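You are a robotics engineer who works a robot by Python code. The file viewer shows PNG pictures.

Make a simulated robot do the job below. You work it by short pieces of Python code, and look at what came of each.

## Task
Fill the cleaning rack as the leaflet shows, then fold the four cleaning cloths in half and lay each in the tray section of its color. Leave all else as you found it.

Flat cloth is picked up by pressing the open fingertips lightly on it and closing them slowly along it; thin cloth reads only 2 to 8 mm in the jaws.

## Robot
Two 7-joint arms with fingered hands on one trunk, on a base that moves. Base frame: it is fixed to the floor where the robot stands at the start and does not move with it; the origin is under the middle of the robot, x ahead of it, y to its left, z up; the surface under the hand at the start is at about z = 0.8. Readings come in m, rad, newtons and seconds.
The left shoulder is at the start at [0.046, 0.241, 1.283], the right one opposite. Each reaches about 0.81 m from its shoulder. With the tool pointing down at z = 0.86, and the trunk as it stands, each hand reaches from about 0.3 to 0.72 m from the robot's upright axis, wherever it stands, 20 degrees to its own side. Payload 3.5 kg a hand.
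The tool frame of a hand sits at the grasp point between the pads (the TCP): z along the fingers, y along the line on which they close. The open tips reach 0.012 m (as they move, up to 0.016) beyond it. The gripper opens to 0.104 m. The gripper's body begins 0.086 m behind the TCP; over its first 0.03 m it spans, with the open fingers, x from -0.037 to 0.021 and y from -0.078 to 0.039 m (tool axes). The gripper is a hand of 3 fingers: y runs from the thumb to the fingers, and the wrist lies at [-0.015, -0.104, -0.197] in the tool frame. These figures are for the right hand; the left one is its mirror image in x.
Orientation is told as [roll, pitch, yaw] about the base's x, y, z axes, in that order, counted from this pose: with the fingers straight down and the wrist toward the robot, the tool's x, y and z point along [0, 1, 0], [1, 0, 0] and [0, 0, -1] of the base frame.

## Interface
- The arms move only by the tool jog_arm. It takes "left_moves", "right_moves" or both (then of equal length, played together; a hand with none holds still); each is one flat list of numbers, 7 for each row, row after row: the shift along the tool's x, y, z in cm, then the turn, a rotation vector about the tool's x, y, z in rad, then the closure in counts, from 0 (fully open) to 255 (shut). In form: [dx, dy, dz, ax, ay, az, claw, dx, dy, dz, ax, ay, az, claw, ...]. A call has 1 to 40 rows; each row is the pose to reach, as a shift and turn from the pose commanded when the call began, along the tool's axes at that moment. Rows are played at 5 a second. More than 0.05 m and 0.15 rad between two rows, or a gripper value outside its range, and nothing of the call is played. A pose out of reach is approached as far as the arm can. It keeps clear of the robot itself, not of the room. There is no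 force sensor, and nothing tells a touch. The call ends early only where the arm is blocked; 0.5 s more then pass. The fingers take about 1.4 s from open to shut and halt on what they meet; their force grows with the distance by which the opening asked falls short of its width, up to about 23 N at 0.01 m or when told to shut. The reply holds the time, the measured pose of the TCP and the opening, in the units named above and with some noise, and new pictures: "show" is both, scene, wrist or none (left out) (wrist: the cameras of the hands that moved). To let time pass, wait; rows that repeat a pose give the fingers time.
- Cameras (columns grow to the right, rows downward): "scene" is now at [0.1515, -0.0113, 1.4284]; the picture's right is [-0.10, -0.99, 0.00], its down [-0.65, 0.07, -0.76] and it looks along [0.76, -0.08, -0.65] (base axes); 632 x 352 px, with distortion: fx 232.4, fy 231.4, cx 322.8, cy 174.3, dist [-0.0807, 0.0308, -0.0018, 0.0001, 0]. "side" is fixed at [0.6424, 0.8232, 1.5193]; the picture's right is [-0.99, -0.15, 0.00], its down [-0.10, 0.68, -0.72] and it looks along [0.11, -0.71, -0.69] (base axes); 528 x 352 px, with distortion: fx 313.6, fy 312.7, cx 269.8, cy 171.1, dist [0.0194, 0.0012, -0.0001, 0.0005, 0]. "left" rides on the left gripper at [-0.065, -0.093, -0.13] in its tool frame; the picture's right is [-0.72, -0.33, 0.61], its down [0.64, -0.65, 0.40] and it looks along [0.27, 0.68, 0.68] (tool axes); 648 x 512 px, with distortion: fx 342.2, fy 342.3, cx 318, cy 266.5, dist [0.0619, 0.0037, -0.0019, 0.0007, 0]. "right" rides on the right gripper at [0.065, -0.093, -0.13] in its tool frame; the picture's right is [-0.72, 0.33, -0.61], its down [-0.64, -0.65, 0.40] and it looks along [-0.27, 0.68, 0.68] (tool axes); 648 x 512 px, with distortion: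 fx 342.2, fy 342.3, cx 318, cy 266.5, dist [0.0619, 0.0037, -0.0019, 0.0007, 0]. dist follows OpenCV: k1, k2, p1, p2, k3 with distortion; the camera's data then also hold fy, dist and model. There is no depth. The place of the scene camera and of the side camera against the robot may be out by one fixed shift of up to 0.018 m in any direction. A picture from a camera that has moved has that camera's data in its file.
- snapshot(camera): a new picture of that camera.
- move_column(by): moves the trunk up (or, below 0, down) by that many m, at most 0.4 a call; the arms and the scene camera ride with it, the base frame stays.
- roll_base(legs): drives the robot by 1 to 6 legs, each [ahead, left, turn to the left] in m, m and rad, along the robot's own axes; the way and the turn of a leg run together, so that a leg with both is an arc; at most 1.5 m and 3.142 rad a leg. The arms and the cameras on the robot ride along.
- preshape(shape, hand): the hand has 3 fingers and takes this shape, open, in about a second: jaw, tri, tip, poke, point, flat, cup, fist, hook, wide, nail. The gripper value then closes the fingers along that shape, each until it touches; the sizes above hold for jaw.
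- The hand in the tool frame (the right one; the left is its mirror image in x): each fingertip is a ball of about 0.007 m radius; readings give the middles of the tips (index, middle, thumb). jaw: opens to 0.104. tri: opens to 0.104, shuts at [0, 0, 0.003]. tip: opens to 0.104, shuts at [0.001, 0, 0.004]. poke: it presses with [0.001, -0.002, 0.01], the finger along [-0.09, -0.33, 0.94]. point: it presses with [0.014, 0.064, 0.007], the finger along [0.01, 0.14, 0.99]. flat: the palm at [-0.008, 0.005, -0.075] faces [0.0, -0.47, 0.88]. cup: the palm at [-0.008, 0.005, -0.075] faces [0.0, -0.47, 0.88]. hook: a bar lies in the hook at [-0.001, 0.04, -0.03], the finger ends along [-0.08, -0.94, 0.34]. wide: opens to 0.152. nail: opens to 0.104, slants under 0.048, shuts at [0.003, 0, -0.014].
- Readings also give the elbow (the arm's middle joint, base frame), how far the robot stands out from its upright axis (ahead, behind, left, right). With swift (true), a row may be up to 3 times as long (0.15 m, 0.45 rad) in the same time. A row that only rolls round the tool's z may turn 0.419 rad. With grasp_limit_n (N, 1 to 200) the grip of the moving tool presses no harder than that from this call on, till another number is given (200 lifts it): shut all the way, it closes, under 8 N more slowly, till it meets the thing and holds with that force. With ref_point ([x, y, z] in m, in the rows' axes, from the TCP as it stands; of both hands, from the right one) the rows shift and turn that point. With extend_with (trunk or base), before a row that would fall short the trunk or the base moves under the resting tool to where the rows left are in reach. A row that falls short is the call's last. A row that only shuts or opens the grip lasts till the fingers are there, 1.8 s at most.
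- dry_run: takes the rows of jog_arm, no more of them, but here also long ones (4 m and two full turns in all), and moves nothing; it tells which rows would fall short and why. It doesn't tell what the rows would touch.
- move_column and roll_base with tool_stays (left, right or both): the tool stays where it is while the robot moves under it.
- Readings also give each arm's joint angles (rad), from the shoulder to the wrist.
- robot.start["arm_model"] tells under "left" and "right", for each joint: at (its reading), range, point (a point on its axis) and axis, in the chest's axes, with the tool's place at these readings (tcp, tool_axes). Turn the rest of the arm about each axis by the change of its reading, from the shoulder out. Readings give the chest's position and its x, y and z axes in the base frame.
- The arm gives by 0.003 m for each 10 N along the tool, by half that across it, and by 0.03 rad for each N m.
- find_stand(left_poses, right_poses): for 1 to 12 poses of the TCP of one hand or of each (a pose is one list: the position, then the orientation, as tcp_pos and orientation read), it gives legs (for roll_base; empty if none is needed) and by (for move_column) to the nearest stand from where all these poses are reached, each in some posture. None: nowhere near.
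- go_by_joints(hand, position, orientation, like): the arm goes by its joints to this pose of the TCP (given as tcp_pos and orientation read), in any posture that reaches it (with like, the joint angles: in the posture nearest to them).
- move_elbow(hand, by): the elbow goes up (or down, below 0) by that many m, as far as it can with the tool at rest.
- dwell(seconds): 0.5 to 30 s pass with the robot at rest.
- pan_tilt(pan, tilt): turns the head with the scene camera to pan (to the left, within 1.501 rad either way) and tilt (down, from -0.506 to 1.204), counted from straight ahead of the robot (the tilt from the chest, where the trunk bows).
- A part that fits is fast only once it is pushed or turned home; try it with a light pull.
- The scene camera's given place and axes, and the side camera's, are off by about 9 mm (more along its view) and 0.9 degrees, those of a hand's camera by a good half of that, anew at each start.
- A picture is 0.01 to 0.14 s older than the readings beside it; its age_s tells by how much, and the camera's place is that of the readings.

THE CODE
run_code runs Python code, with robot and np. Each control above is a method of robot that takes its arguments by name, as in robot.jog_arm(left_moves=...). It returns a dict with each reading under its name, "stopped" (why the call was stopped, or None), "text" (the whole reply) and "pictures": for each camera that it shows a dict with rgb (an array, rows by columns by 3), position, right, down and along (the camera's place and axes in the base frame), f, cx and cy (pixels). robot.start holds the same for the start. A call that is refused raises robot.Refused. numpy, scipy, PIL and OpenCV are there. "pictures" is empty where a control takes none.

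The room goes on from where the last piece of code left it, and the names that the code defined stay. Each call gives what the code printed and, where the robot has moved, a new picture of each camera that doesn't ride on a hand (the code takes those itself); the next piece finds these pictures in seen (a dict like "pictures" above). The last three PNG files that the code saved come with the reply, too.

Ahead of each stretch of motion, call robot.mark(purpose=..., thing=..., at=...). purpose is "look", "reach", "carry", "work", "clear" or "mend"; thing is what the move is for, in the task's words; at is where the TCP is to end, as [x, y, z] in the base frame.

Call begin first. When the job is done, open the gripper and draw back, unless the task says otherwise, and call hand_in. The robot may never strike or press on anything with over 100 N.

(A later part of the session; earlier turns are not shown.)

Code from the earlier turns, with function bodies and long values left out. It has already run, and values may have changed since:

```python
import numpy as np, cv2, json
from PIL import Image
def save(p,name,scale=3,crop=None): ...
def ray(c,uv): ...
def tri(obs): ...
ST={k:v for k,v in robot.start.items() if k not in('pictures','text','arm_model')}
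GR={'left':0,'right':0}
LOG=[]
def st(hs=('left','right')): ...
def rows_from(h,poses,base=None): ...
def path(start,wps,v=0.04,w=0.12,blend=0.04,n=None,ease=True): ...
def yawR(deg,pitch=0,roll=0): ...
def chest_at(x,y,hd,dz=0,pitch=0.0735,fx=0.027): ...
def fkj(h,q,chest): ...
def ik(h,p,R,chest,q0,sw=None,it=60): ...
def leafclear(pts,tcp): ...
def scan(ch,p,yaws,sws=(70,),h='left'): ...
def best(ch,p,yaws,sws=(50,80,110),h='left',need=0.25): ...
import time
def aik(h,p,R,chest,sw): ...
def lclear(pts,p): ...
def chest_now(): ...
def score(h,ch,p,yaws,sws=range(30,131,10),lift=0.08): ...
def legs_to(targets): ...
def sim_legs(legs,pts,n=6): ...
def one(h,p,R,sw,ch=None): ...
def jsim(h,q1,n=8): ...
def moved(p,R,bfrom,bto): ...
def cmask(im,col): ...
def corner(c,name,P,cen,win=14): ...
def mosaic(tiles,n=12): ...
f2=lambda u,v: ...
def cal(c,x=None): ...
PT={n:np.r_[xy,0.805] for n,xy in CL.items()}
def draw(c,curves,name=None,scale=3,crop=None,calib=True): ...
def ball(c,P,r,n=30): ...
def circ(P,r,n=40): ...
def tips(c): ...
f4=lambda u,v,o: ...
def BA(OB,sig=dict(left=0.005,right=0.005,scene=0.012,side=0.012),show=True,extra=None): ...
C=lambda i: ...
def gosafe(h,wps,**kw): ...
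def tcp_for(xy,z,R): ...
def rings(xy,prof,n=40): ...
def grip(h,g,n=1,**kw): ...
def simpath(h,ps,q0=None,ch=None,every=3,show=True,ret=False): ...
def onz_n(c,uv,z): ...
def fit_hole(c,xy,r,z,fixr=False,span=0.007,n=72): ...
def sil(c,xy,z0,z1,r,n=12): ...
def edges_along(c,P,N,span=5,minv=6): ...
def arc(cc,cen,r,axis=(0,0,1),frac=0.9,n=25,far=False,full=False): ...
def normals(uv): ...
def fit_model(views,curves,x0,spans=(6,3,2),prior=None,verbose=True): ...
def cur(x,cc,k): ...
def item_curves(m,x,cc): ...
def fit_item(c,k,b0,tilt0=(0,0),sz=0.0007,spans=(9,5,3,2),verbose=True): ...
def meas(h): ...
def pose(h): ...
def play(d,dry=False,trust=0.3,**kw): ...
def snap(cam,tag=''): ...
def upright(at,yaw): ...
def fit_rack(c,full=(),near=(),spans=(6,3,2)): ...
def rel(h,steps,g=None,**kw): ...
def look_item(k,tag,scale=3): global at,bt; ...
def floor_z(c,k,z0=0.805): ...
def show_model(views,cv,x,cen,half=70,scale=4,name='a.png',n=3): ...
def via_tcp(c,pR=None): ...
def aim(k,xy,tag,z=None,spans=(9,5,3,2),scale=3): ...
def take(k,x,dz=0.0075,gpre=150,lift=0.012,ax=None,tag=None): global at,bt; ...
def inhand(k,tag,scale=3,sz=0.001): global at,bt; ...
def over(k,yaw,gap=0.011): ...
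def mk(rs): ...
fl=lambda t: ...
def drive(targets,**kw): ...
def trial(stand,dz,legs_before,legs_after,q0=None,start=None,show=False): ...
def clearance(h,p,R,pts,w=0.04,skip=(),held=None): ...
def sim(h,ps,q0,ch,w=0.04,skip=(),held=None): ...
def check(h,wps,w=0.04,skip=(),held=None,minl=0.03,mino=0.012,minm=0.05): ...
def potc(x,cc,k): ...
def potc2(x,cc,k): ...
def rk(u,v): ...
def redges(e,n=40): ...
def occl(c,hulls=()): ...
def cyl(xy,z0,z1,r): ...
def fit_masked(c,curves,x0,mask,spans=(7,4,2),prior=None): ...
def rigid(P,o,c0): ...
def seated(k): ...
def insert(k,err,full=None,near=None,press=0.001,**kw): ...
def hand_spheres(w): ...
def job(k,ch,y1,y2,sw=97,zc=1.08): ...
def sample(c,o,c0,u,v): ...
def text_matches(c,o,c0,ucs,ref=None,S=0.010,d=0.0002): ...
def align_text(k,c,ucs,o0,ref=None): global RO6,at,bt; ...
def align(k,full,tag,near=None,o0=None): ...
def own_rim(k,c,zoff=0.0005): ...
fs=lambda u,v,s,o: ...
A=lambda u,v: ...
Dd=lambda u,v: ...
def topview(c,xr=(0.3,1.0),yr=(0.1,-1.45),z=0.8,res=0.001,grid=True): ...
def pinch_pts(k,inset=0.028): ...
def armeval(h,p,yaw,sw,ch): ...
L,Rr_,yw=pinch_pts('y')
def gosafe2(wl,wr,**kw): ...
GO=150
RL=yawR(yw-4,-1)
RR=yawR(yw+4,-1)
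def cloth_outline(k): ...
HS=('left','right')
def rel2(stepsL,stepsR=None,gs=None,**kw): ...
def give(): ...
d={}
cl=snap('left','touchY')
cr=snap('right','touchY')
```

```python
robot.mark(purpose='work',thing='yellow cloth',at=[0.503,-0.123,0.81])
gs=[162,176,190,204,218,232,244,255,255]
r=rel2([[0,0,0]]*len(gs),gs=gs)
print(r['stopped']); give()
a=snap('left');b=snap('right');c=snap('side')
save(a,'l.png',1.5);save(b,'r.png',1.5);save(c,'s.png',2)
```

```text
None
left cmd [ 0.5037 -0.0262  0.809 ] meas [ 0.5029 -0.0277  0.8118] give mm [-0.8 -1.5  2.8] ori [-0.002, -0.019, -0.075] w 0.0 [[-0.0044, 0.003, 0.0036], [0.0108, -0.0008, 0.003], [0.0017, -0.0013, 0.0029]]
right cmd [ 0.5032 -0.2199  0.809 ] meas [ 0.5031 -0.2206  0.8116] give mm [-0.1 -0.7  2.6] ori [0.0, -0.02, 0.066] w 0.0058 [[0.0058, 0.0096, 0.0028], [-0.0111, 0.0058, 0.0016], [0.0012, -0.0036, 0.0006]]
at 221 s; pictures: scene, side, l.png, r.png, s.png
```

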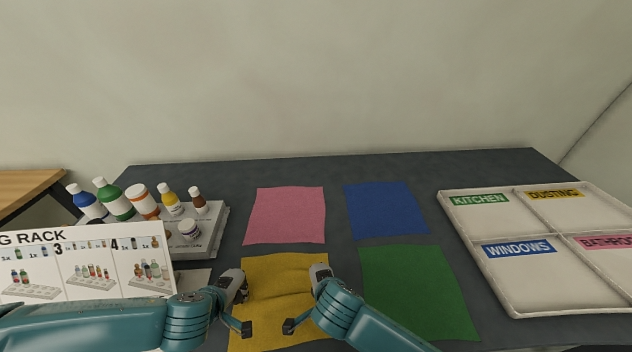

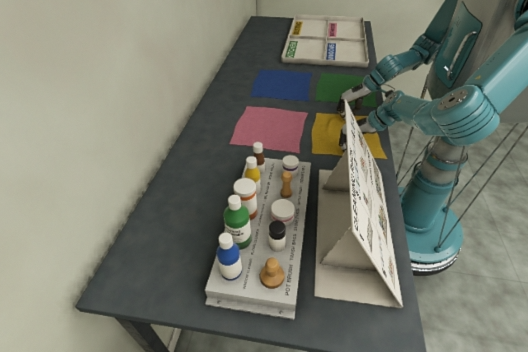

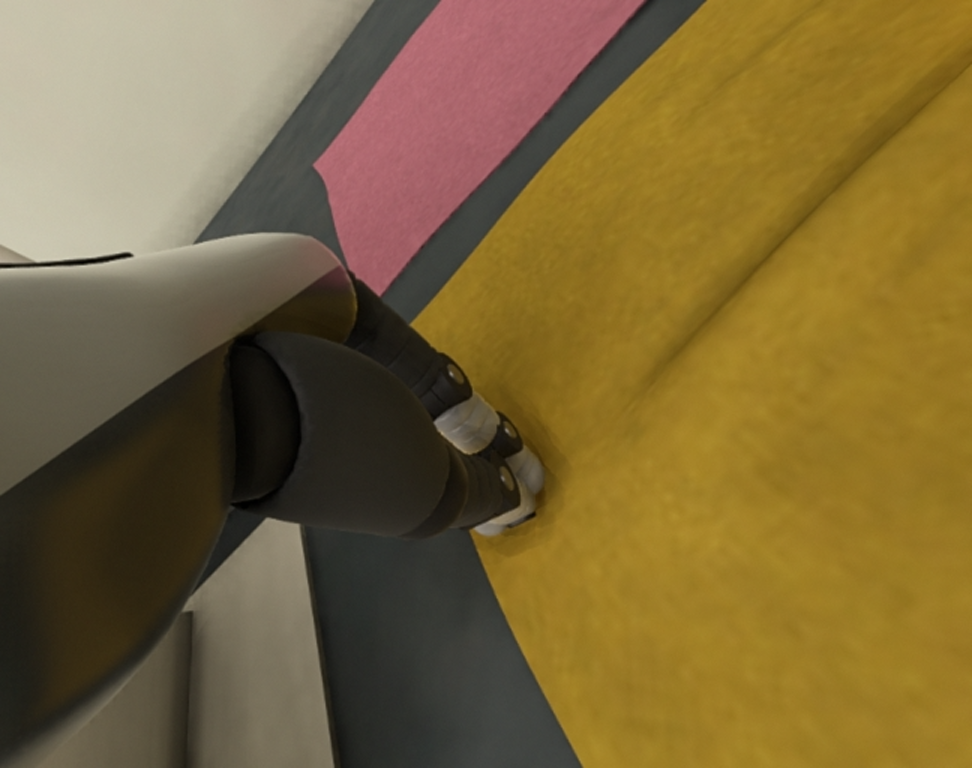

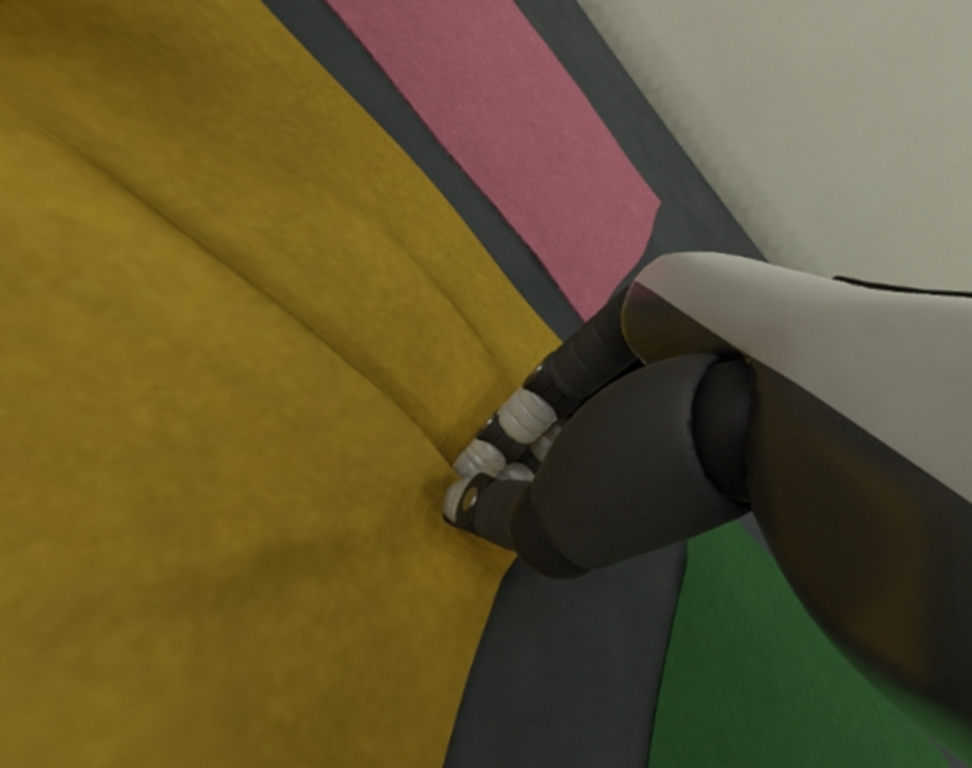

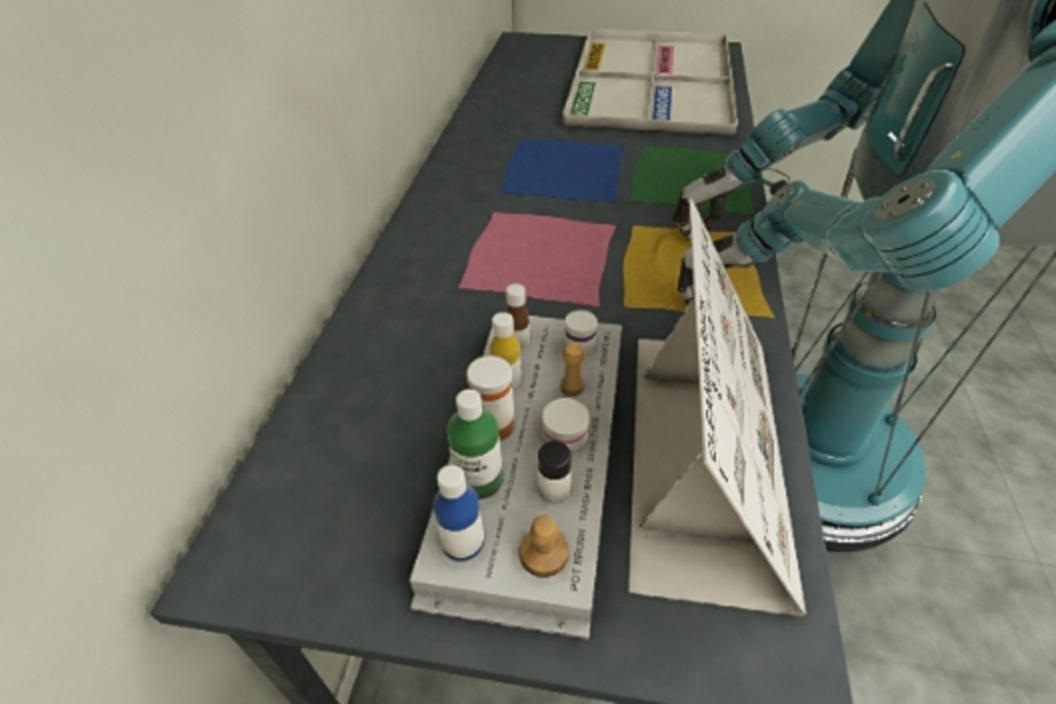

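```python
save(a,'l.png',5,crop=(240,230,440,410));save(b,'r.png',5,crop=(220,230,420,410))
s=snap('scene'); save(s,'s.png',6,crop=(200,240,380,352))
print(r['text'])
print(tips(a),tips(b))
```

```text
time_s: 221.0
left_tcp_pos: [0.5029, -0.0277, 0.8118]
left_orientation: [-0.002, -0.019, -0.075]
left_grip_width: 0.0
left_shape: jaw
left_fingertips: [[-0.0044, 0.003, 0.0036], [0.0108, -0.0008, 0.003], [0.0017, -0.0013, 0.0029]]
left_joint angles: [1.031, 0.801, -1.855, 1.981, 0.087, -1.103, 1.681]
left_elbow: [0.3423, 0.2352, 1.14]
right_tcp_pos: [0.5031, -0.2206, 0.8116]
right_orientation: [0.0, -0.02, 0.066]
right_grip_width: 0.0058
right_shape: jaw
right_fingertips: [[0.0058, 0.0096, 0.0028], [-0.0111, 0.0058, 0.0016], [0.0012, -0.0036, 0.0006]]
right_joint angles: [0.267, 0.147, -0.92, 1.744, -0.269, -1.309, 0.897]
right_elbow: [0.225, -0.4634, 0.9881]
left joints allow a turn about the tool's z of: [5.934, -1.92]
right joints allow a turn about the tool's z of: [0.524, -3.665]
trunk travel left (down, up): [-0.375, 0.379]
robot x, y, heading: [0.1034, -0.2023, -0.007]
stands out: [0.446, 0.24, 0.505, 0.325]
chest position: [0.1327, -0.2011, 1.281]
chest axes: [[0.9972, -0.009, -0.0744], [0.009, 1.0, 0.0003], [0.0744, -0.0009, 0.9972]]
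head pan, tilt: [-0.105, 0.709]
[array([ 0.5056, -0.0323,  0.8083]), array([ 0.503 , -0.0169,  0.8088]), array([ 0.5018, -0.0259,  0.8089])] [array([ 0.5124, -0.2142,  0.809 ]), array([ 0.5097, -0.2313,  0.8101]), array([ 0.4994, -0.2196,  0.8109])]
at 221 s; pictures: l.png, r.png, s.png
```

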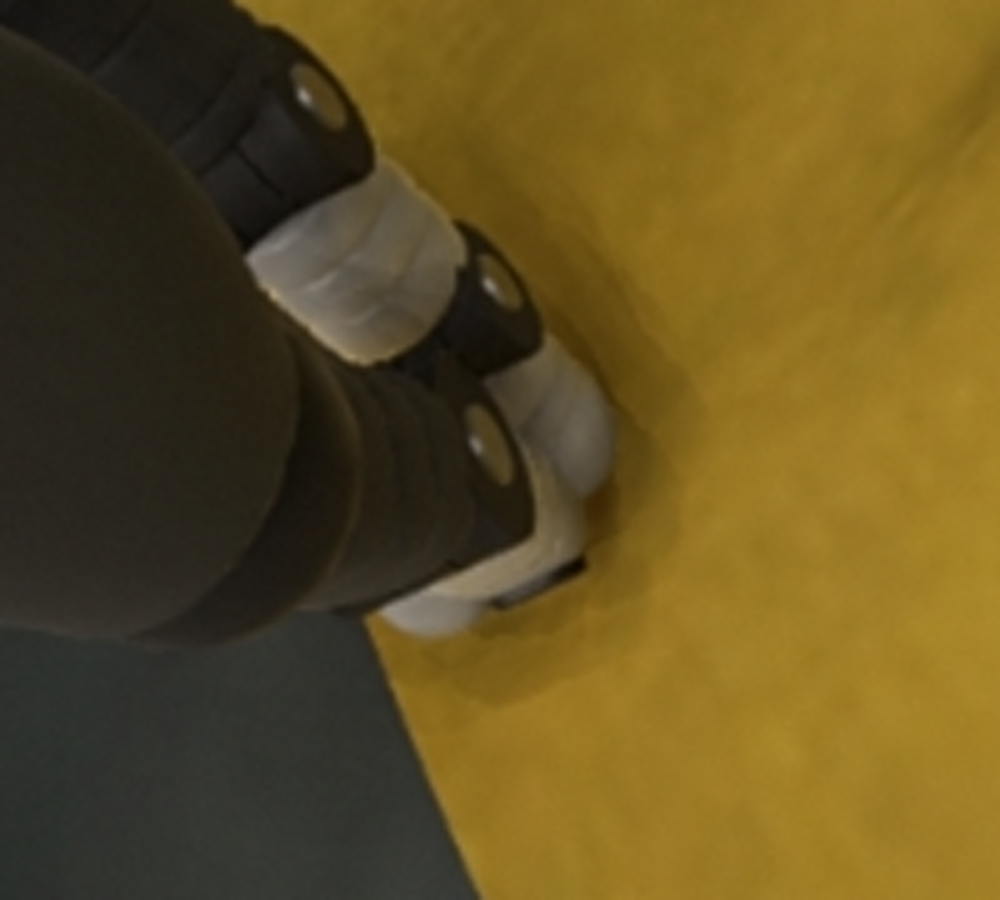

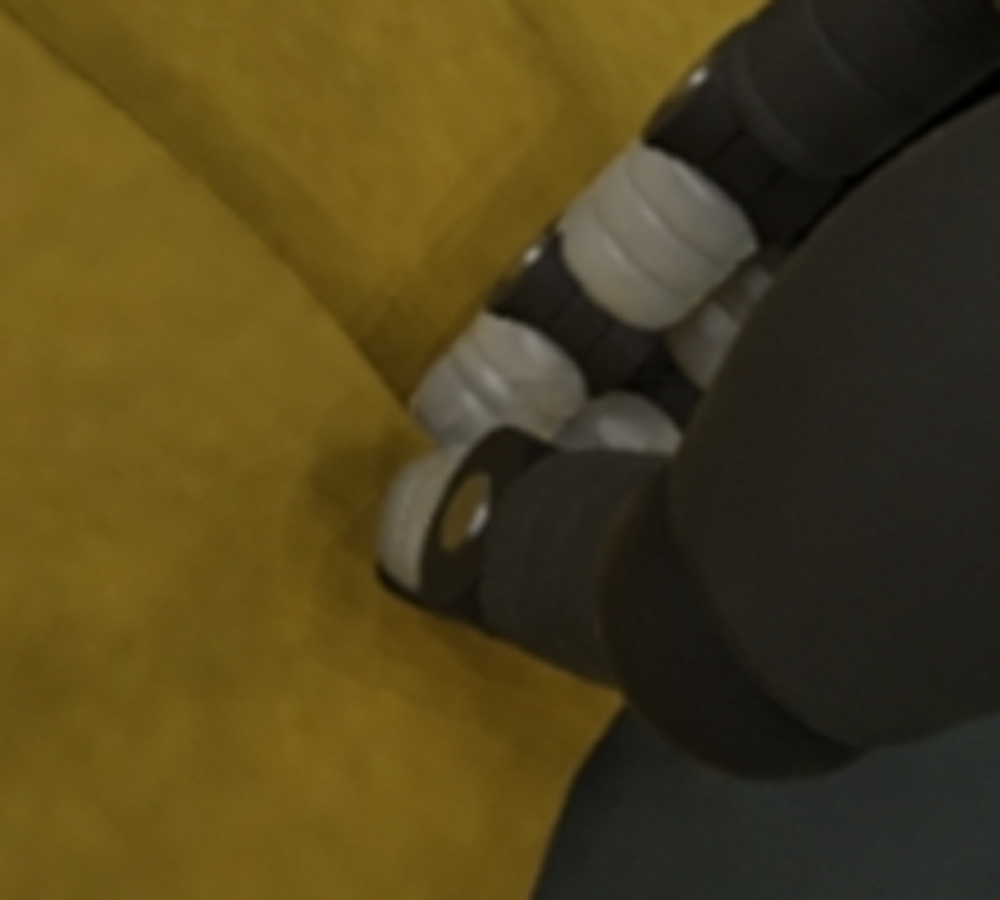

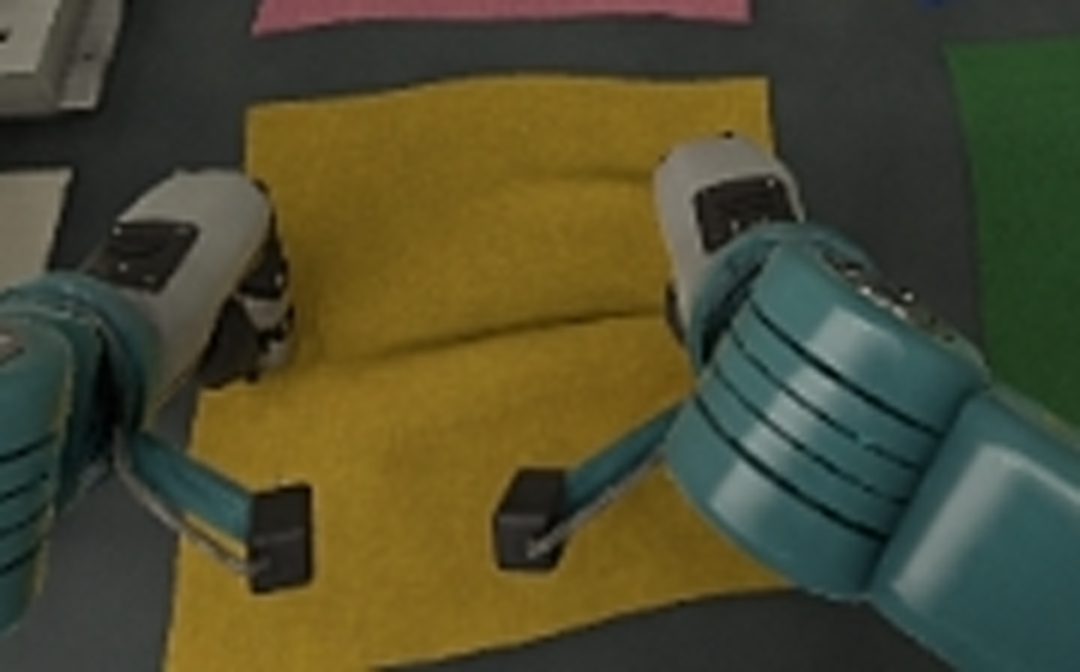

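```python
def tv(c,name,xr=(0.33,0.68),yr=(0.06,-0.30),z=0.801,res=0.0005,pts=()):
    im=topview(c,xr,yr,z,res,grid=True)
    for p in pts:
        cv2.circle(im,(int(round((yr[0]-p[1])/res)),int(round((xr[1]-p[0])/res))),4,(255,0,0),1)
    if name: Image.fromarray(im).save(name)
    return im
P=[PT['y'+k] for k in('FL','FR','NL','NR')]
print(P)
ims=[tv(x,None,pts=P+list(tips(a))+list(tips(b))) for x in (s,a,b)]
Image.fromarray(np.hstack(ims)).save('t.png')
print([(i,x['cam'],x['tag'],x['st']['time_s']) for i,x in list(enumerate(LOG))[-14:]])
```

```text
[array([0.631 , 0.0021, 0.799 ]), array([ 0.6292, -0.2491,  0.7992]), array([0.3765, 0.0014, 0.7989]), array([ 0.377 , -0.2468,  0.799 ])]
[(86, 'scene', 'rackdone', 204.8), (87, 'side', 'rackdone', 204.8), (88, 'left', 'standY', 212.6), (89, 'right', 'standY', 212.6), (90, 'scene', 'standY', 212.6), (91, 'side', 'standY', 212.6), (92, 'left', 'hoverY', 215.2), (93, 'right', 'hoverY', 215.2), (94, 'left', 'touchY', 216.7), (95, 'right', 'touchY', 216.7), (96, 'left', '', 221.0), (97, 'right', '', 221.0), (98, 'side', '', 221.0), (99, 'scene', '', 221.0)]
at 221 s; pictures: none, as the robot has not moved
```

```python
Image.fromarray(np.hstack(ims)).resize((1800,584)).save('t1.png')
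ims0=[tv(x,None,pts=P+list(tips(LOG[94]))+list(tips(LOG[95]))) for x in (LOG[90],LOG[94],LOG[95])]
Image.fromarray(np.hstack(ims0)).resize((1800,584)).save('t0.png')
for i in (92,93,94,95): print(LOG[i]['cam'],LOG[i]['tag'],LOG[i]['st'][LOG[i]['cam']+'_fingertips'],LOG[i]['st'][LOG[i]['cam']+'_grip_width'],np.round(tips(LOG[i]),4).tolist())
```

```text
left hoverY [[-0.0059, 0.0279, 0.0043], [0.0116, 0.0279, 0.0037], [-0.0004, -0.03, 0.0034]] 0.044 [[0.5297, -0.0347, 0.8341], [0.531, -0.0173, 0.8347], [0.4724, -0.025, 0.8342]]
right hoverY [[0.0057, 0.0277, 0.0044], [-0.0111, 0.0285, 0.0038], [-0.0006, -0.0293, 0.0028]] 0.0428 [[0.5294, -0.2096, 0.8366], [0.5313, -0.2263, 0.8373], [0.473, -0.2197, 0.8372]]
left touchY [[-0.0059, 0.0279, 0.0043], [0.0116, 0.0279, 0.0037], [-0.0004, -0.03, 0.0034]] 0.0434 [[0.5305, -0.035, 0.8092], [0.5317, -0.0175, 0.8098], [0.4731, -0.0254, 0.8093]]
right touchY [[0.0057, 0.0277, 0.0044], [-0.0111, 0.0285, 0.0038], [-0.0006, -0.0293, 0.0028]] 0.0431 [[0.53, -0.2124, 0.8086], [0.5319, -0.2291, 0.8091], [0.4736, -0.2224, 0.8092]]
at 221 s; pictures: t1.png, t0.png
```

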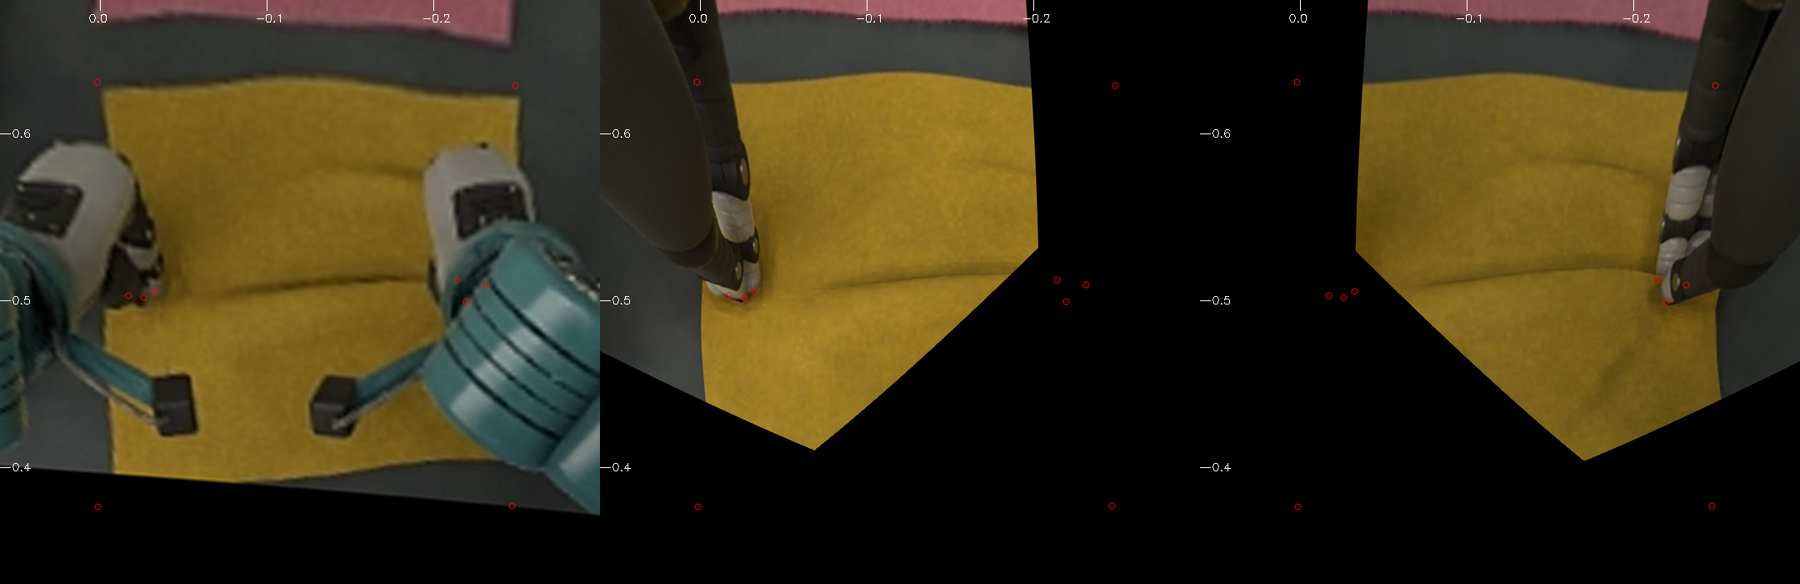

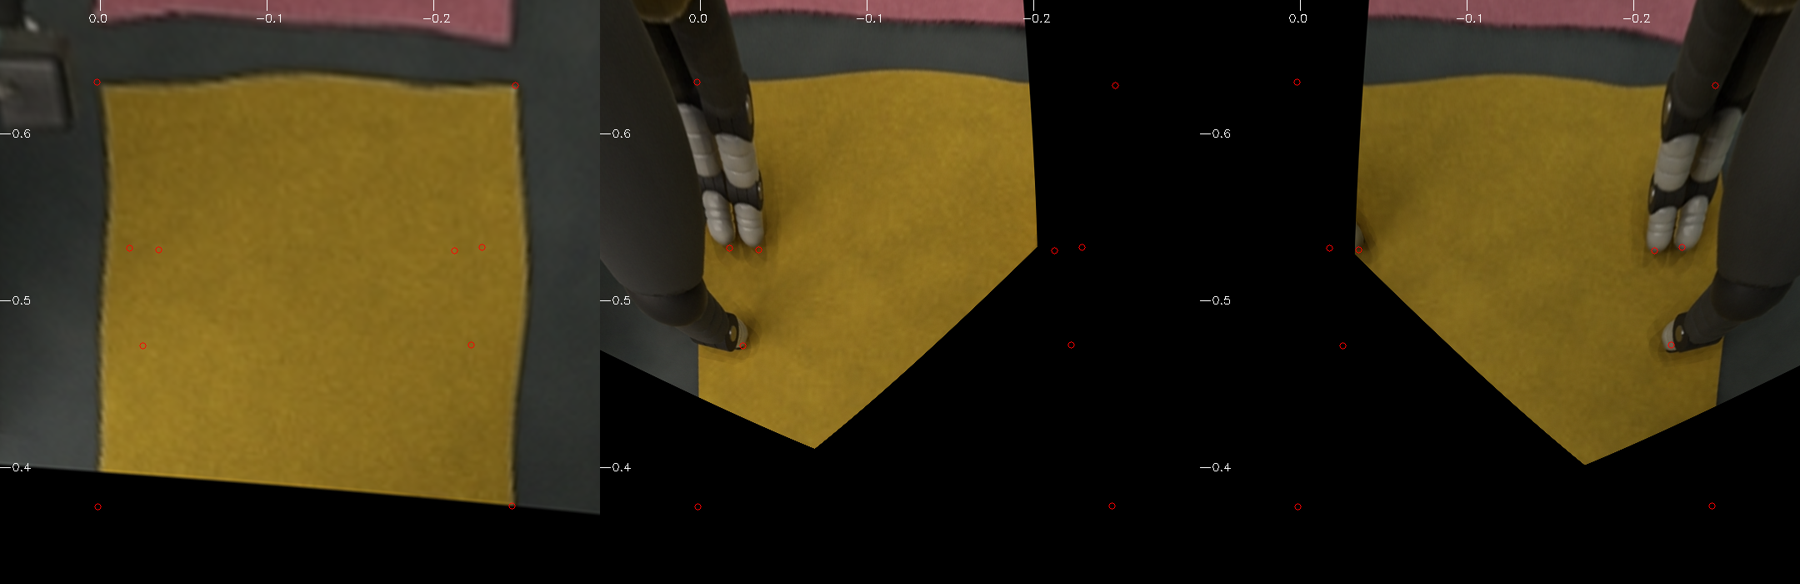

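```python
ims=[tv(x,None,pts=P) for x in (LOG[91],c)]
Image.fromarray(np.hstack(ims)).save('t1.png')
```

```text
at 221 s; pictures: t1.png
```

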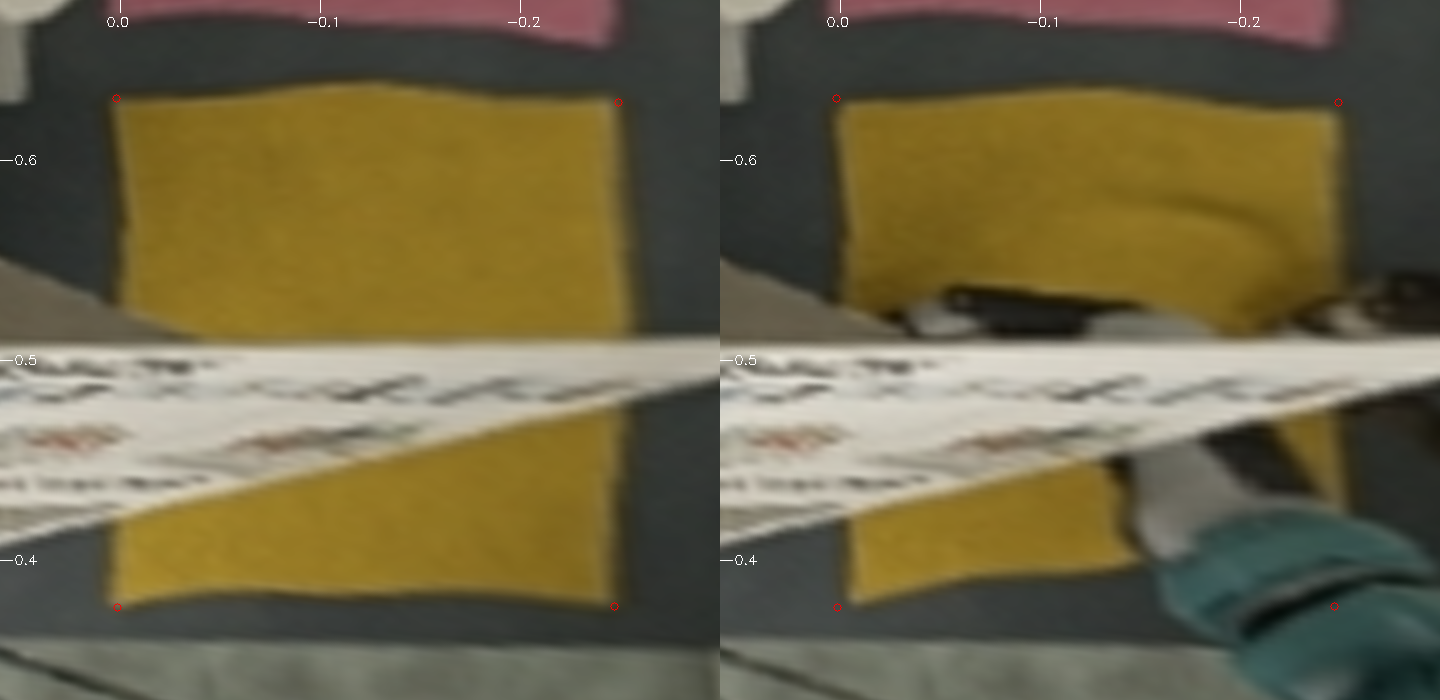

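```python
robot.mark(purpose='mend',thing='yellow cloth',at=[0.504,-0.038,0.81])
p,R=pose('left')
rows=[(p+[0,0,0.008],R,255),(p+[0,-0.002,0.014],R,225),(p+[0,-0.005,0.016],R,192),(p+[0,-0.008,0.016],R,160),(p+[0,-0.011,0.014],R,130),(p+[0,-0.012,0.008],R,130),(p+[0,-0.012,0.003],R,130),(p+[0,-0.012,0.001],R,130)]
r=play({'left':rows},trust=0); give()
a0=snap('left','retouchY')
gs=list(np.linspace(138,255,13))+[255]
r=play({'left':[(pose('left')[0],R,g) for g in gs]},trust=0); print(r['stopped']); give()
a=snap('left');s=snap('scene')
save(a0,'l0.png',1.5);save(a,'l.png',1.5);save(s,'s.png',6,crop=(200,240,380,352))
```

```text
left cmd [ 0.5037 -0.0382  0.81  ] meas [ 0.5044 -0.0374  0.8122] give mm [0.7 0.8 2.2] ori [0.002, -0.016, -0.074] w 0.0494 [[-0.0061, 0.0316, 0.0037], [0.011, 0.0336, 0.0052], [0.0007, -0.0334, 0.0033]]
right cmd [ 0.5032 -0.2199  0.809 ] meas [ 0.5031 -0.2201  0.8113] give mm [-0.1 -0.2  2.3] ori [0.0, -0.018, 0.066] w 0.0056 [[0.0014, 0.0092, 0.0025], [-0.0111, 0.0058, 0.0016], [-0.0009, -0.0034, 0.0012]]
None
left cmd [ 0.5037 -0.0382  0.81  ] meas [ 0.5043 -0.0374  0.8118] give mm [0.6 0.8 1.8] ori [0.0, -0.016, -0.074] w 0.0074 [[-0.0081, 0.0095, 0.0033], [0.0111, 0.0086, 0.0017], [-0.0018, -0.0032, -0.0008]]
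right cmd [ 0.5032 -0.2199  0.809 ] meas [ 0.5031 -0.2201  0.8113] give mm [-0.1 -0.2  2.3] ori [0.0, -0.018, 0.066] w 0.0056 [[0.0014, 0.0092, 0.0025], [-0.0111, 0.0058, 0.0016], [-0.0009, -0.0034, 0.0012]]
at 228 s; pictures: scene, side, l0.png, l.png, s.png
```

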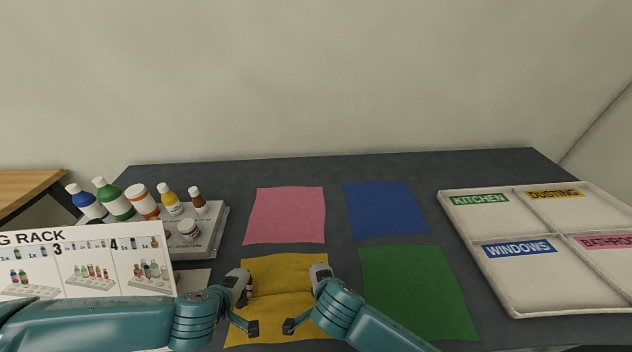

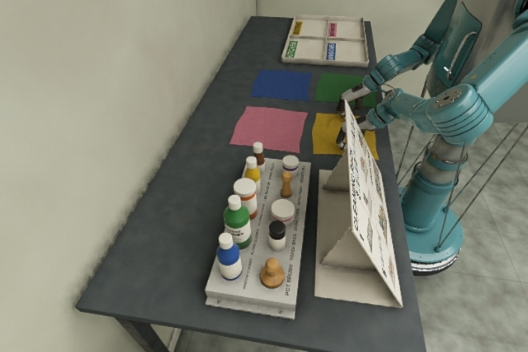

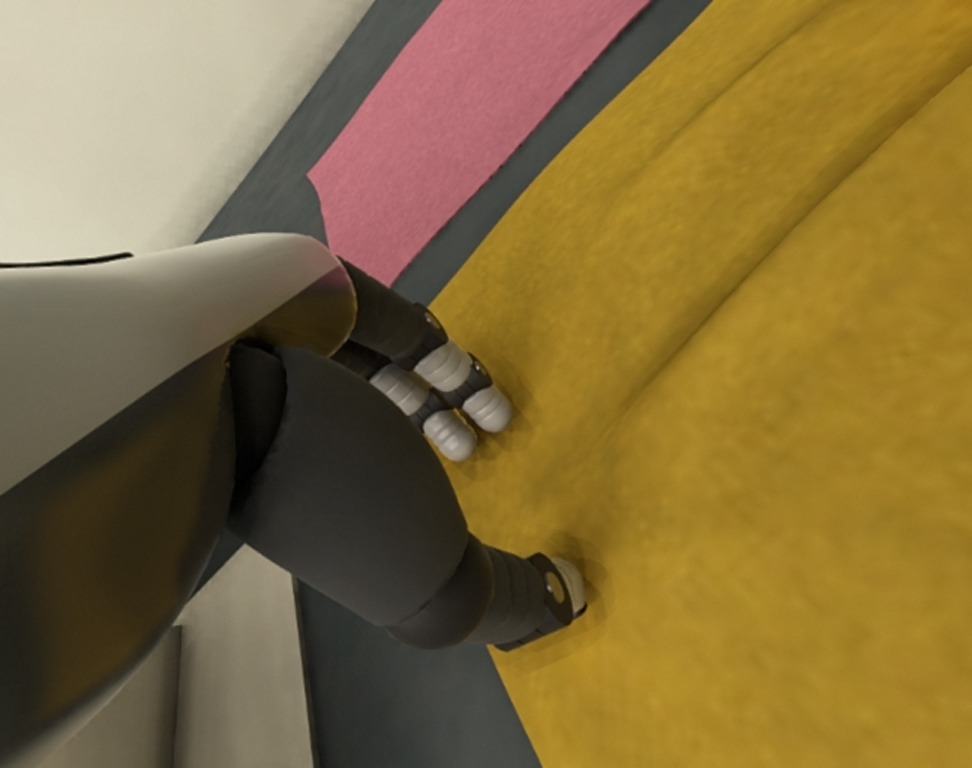

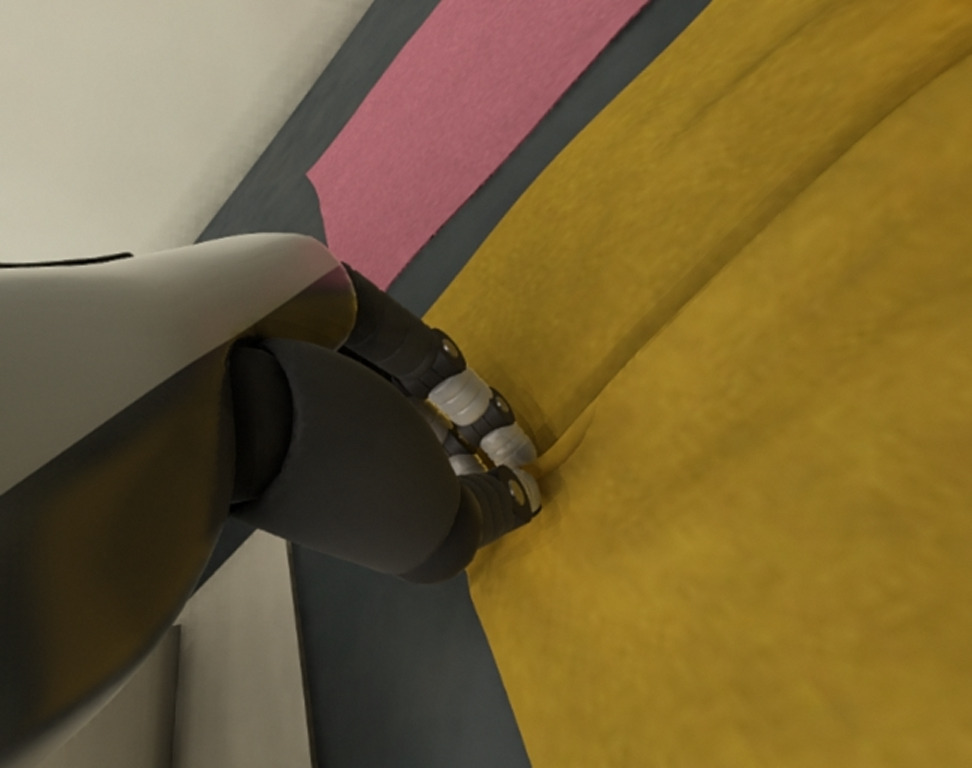

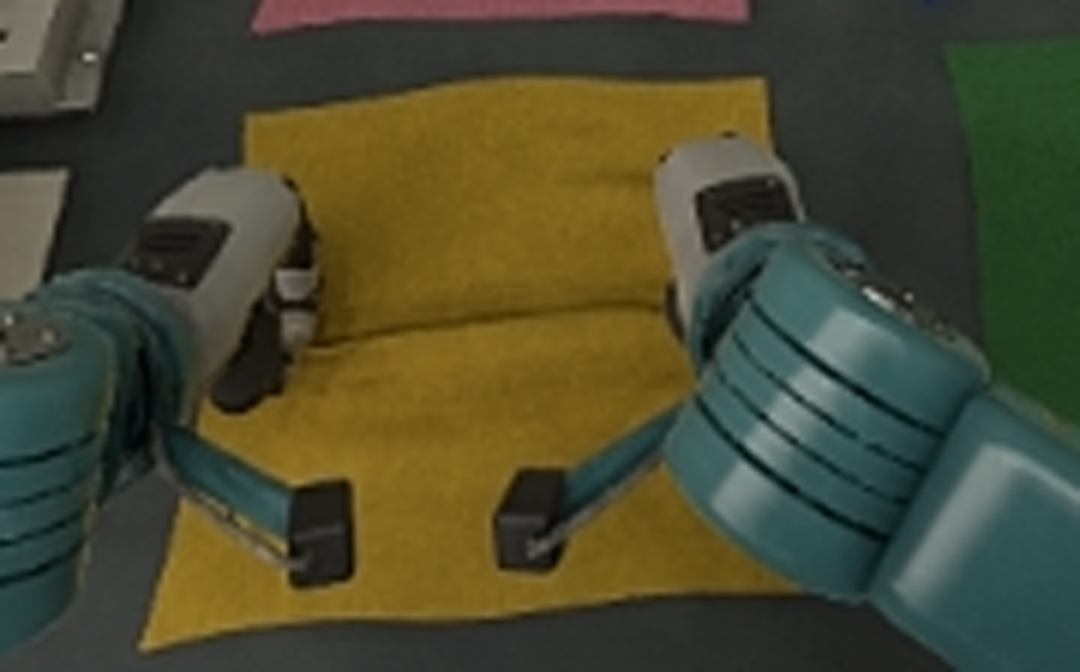

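```python
tv(s,'t1.png',pts=P+list(tips(a))+list(tips(b)))
robot.mark(purpose='work',thing='yellow cloth',at=[0.504,-0.129,0.98])
zs=[0.004,0.012,0.024,0.04,0.06,0.082,0.104,0.126,0.146,0.161,0.17]
r=rel2([[0,0,z] for z in zs]); print(r['stopped']); give(); st()
a=snap('left','liftY');b=snap('right','liftY');c=snap('side','liftY');s=snap('scene','liftY')
Image.fromarray(np.hstack([a['rgb'],b['rgb']])).save('lr.png'); save(c,'s.png',5,crop=(270,40,430,190))
```

```text
None
left cmd [ 0.5037 -0.0382  0.98  ] meas [ 0.5032 -0.038   0.9814] give mm [-0.5  0.2  1.4] ori [0.002, -0.016, -0.074] w 0.0042 [[-0.0099, 0.0085, 0.0034], [0.0108, 0.007, 0.0032], [-0.0023, -0.0023, -0.0005]]
right cmd [ 0.5032 -0.2199  0.979 ] meas [ 0.5018 -0.2216  0.9793] give mm [-1.4 -1.7  0.3] ori [-0.002, -0.017, 0.066] w 0.0056 [[0.0014, 0.0092, 0.0025], [-0.0111, 0.0058, 0.0016], [-0.0009, -0.0034, 0.0012]]
left [0.5032, -0.038, 0.9814] [0.002, -0.016, -0.074] w 0.0042 elb [0.3577, 0.2594, 1.2155] q [1.351, 0.909, -1.686, 2.384, 0.524, -1.412, 1.532]
right [0.5018, -0.2216, 0.9793] [-0.002, -0.017, 0.066] w 0.0056 elb [0.2803, -0.4361, 1.0047] q [0.449, 0.047, -0.838, 2.135, -0.159, -1.868, 0.71]
base [0.1034, -0.2023, -0.007] chest [0.133, -0.1995, 1.2815] [0.9971, -0.009, -0.0752] t 231.1
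at 232 s; pictures: scene, side, t1.png, lr.png, s.png
```

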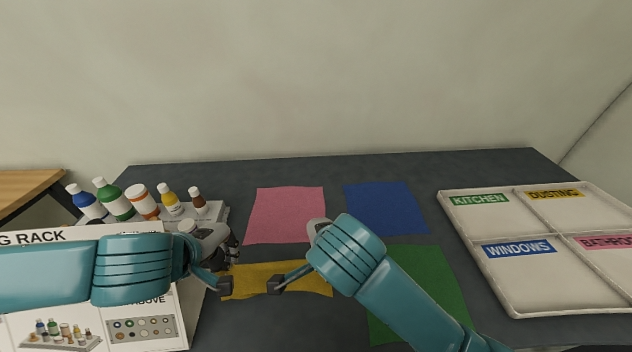

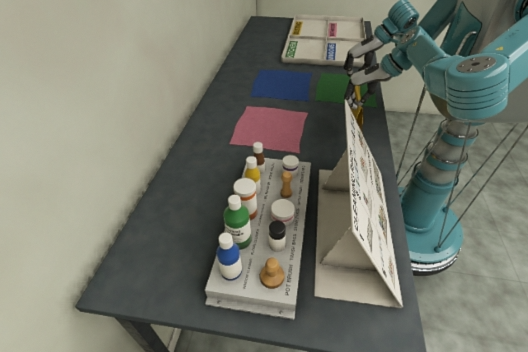

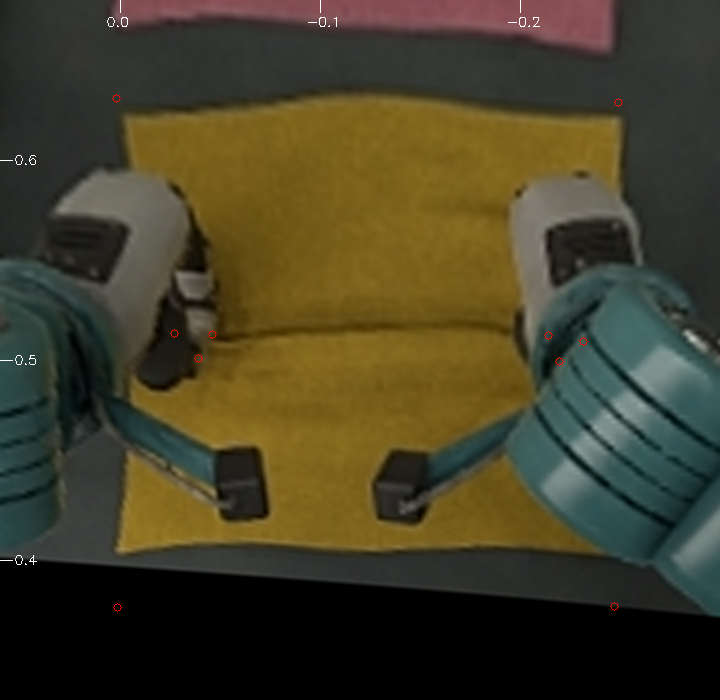

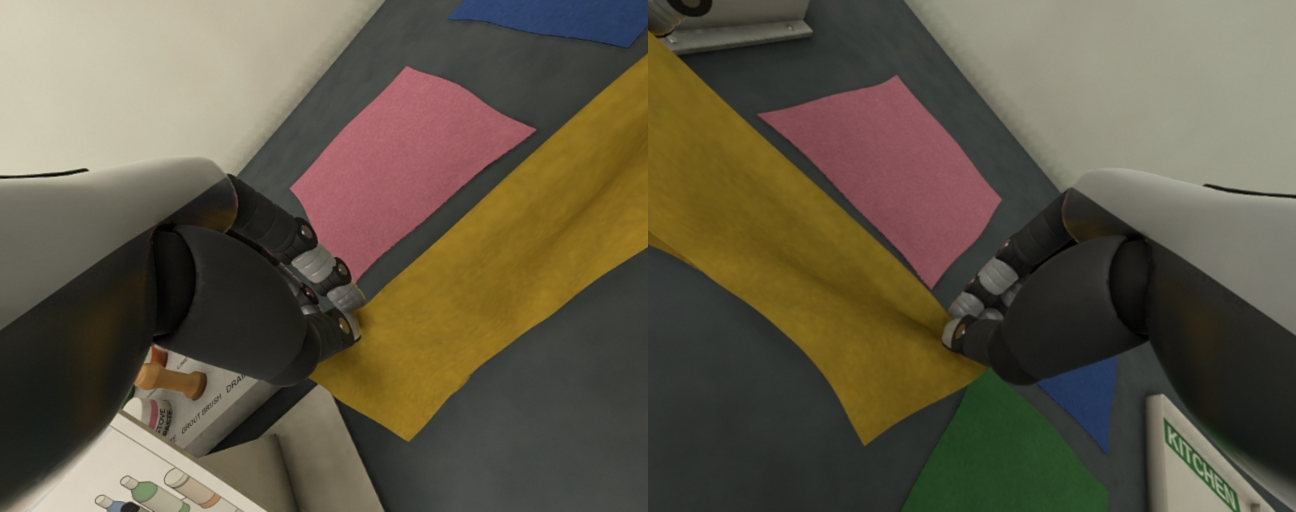

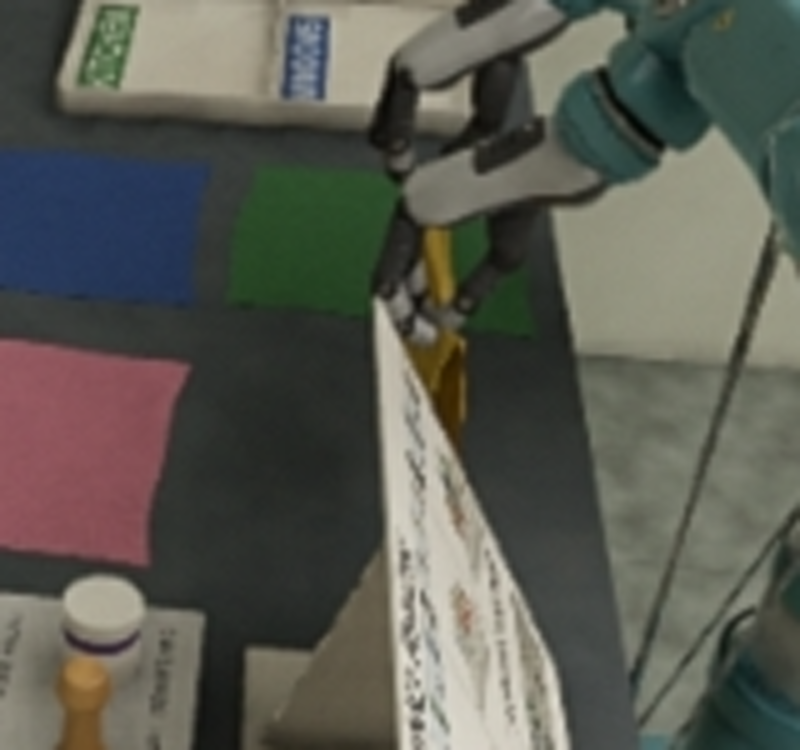

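```python
save(s,'s.png',8,crop=(200,240,360,320))
```

```text
at 232 s; pictures: s.png
```

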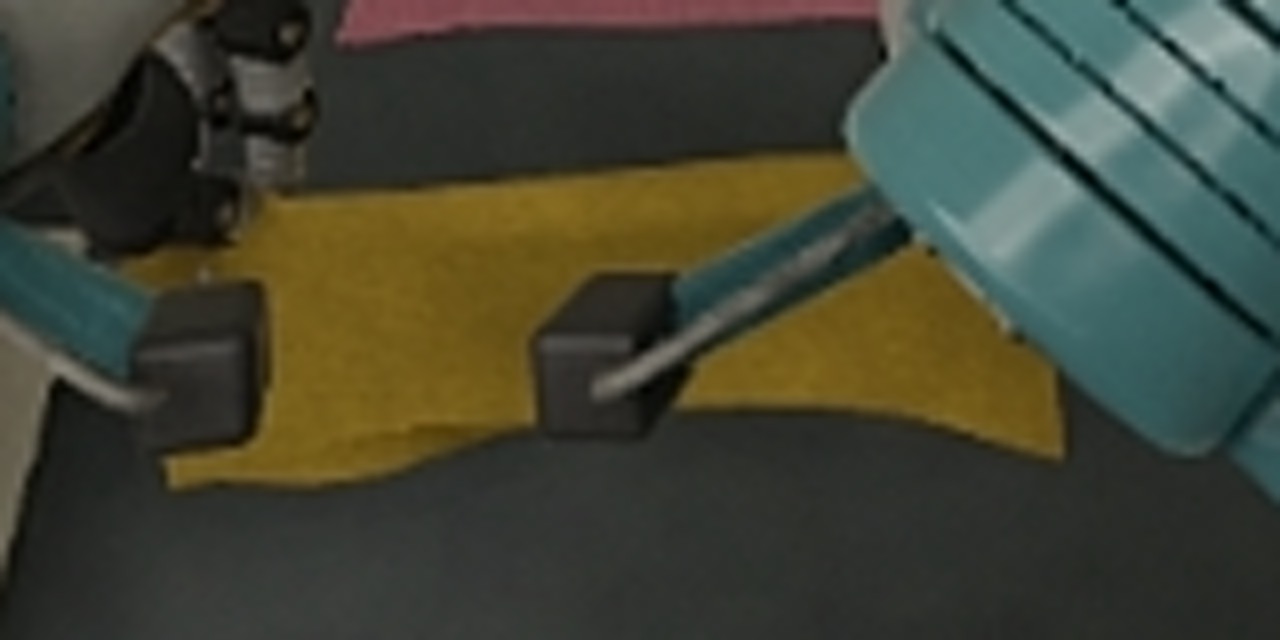

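```python
print('L corner',tri([(cal(a),(408.5,441)),(cal(s),(200+170/8-.5,240+490/8-.5))]))
print('R corner',tri([(cal(b),(216.5,445)),(cal(s),(200+1063/8-.5,240+462/8-.5))]))
def onx(c,uv,x):
    d=ray(c,uv); p=np.array(c['position'],float); return p+d*(x-p[0])/d[0]
print('top mid',onx(cal(s),(200+560/8,240+172/8),0.505))
print({k:np.round(v,4).tolist() for k,v in PT.items() if k[0] in 'tT'})
# simulate arms at the yellow section
for bx,by in ((0.2,-1.03),(0.22,-1.03),(0.2,-1.08),(0.2,-1.12)):
    ch=chest_at(bx,by,0,dz=-0.003)
    b0=ST['robot x, y, heading']
    print('base',bx,by)
    for h,dy,yy in(('left',0.091,-5),('right',-0.091,3)):
        p0,R0=moved(*pose(h),b0,(bx,by,0))
        ps=path((p0,R0,255),[([0.80,-1.128+dy,0.95],yawR(yy,-1),255),([0.651,-1.128+dy,0.819],yawR(yy,-15),255)])
        q,txt,v=sim(h,[(p0,R0,255)]+ps,ST[h+'_joint angles'],ch)
        q1,txt1,v=sim(h,[(p0,R0,255)]+ps[:len(ps)//2],ST[h+'_joint angles'],ch)
        pts=fkj(h,q,ch)[2]
        print(h,txt1,'|',txt,np.round(q,2),np.round(pts[3],3))
```

```text
L corner (array([0.494 , 0.0162, 0.8327]), [np.float64(0.0005773866148423082), np.float64(0.0005773866148422892)])
R corner (array([ 0.4649, -0.2458,  0.8773]), [np.float64(0.000864595497188063), np.float64(0.0008645954971878679)])
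top mid [ 0.505  -0.1229  0.979 ]
{}
base 0.2 -1.03
left leaf 0.615(20) obj 0.745(purple 20) m 0.14 e 0.000 sw 87 d 0.458 | leaf 0.615(20) obj 0.745(purple 20) m 0.14 e 0.000 sw 80 d 0.446 [ 1.01  0.23 -1.87  1.6  -0.09 -1.27  1.78] [ 0.483 -0.747  1.095]
right leaf 1.038(11) obj 1.120(purple 11) m 0.15 e 0.000 sw 28 d 0.426 | leaf 1.038(11) obj 1.120(purple 11) m 0.15 e 0.000 sw 29 d 0.392 [-0.01  0.39 -0.43  1.86 -0.13 -0.78  0.54] [ 0.249 -1.375  0.996]
base 0.22 -1.03
left leaf 0.611(20) obj 0.739(purple 20) m 0.14 e 0.000 sw 86 d 0.466 | leaf 0.611(20) obj 0.739(purple 20) m 0.14 e 0.000 sw 79 d 0.435 [ 1.    0.24 -1.9   1.66 -0.11 -1.33  1.8 ] [ 0.501 -0.745  1.092]
right leaf 1.037(11) obj 1.116(purple 11) m 0.15 e 0.000 sw 29 d 0.425 | leaf 1.037(11) obj 1.116(purple 11) m 0.15 e 0.000 sw 29 d 0.380 [-0.07  0.41 -0.43  1.92 -0.16 -0.78  0.57] [ 0.252 -1.38   0.998]
base 0.2 -1.08
left leaf 0.663(20) obj 0.788(purple 20) m 0.14 e 0.000 sw 88 d 0.469 | leaf 0.663(20) obj 0.788(purple 20) m 0.14 e 0.000 sw 81 d 0.424 [ 0.98  0.4  -1.84  1.71 -0.14 -1.23  1.75] [ 0.47  -0.749  1.097]
right leaf 1.088(11) obj 1.168(purple 11) m 0.15 e 0.000 sw 27 d 0.451 | leaf 1.088(11) obj 1.168(purple 11) m 0.15 e 0.000 sw 24 d 0.398 [ 0.05  0.33 -0.56  1.84 -0.27 -0.85  0.67] [ 0.266 -1.404  0.989]
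base 0.2 -1.12
left leaf 0.701(20) obj 0.823(purple 20) m 0.14 e 0.000 sw 89 d 0.446 | leaf 0.701(20) obj 0.823(purple 20) m 0.14 e 0.000 sw 83 d 0.411 [ 0.96  0.52 -1.8   1.78 -0.19 -1.17  1.72] [ 0.455 -0.753  1.1  ]
right leaf 1.128(11) obj 1.207(purple 11) m 0.15 e 0.000 sw 25 d 0.450 | leaf 1.128(11) obj 1.207(purple 11) m 0.15 e 0.000 sw 20 d 0.407 [ 0.11  0.27 -0.67  1.79 -0.36 -0.91  0.76] [ 0.281 -1.425  0.986]
at 232 s; pictures: none, as the robot has not moved
```

```python
robot.mark(purpose='carry',thing='yellow cloth',at=[0.66,-1.128,0.821])
r=drive([(0.2,-1.06,0.0)]); print(r['stopped']); st(); print(ST['stands out'])
a=snap('left','atY');b=snap('right','atY');c=snap('side','atY');s=snap('scene','atY')
Image.fromarray(np.hstack([a['rgb'],b['rgb']])).save('lr.png'); save(s,'s.png',2.5)
```

```text
None
left [0.5991, -0.8763, 0.981] [0.002, -0.018, -0.056] w 0.0042 elb [0.4487, -0.5838, 1.2167] q [1.351, 0.908, -1.688, 2.384, 0.524, -1.412, 1.532]
right [0.5999, -1.0597, 0.978] [-0.001, -0.017, 0.084] w 0.0056 elb [0.3816, -1.2769, 1.0049] q [0.449, 0.045, -0.838, 2.133, -0.159, -1.866, 0.712]
base [0.2044, -1.0469, 0.004] chest [0.2308, -1.0445, 1.282] [0.9971, 0.0062, -0.0752] t 237.3
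[0.446, 0.24, 0.525, 0.308]
at 239 s; pictures: scene, side, lr.png, s.png
```

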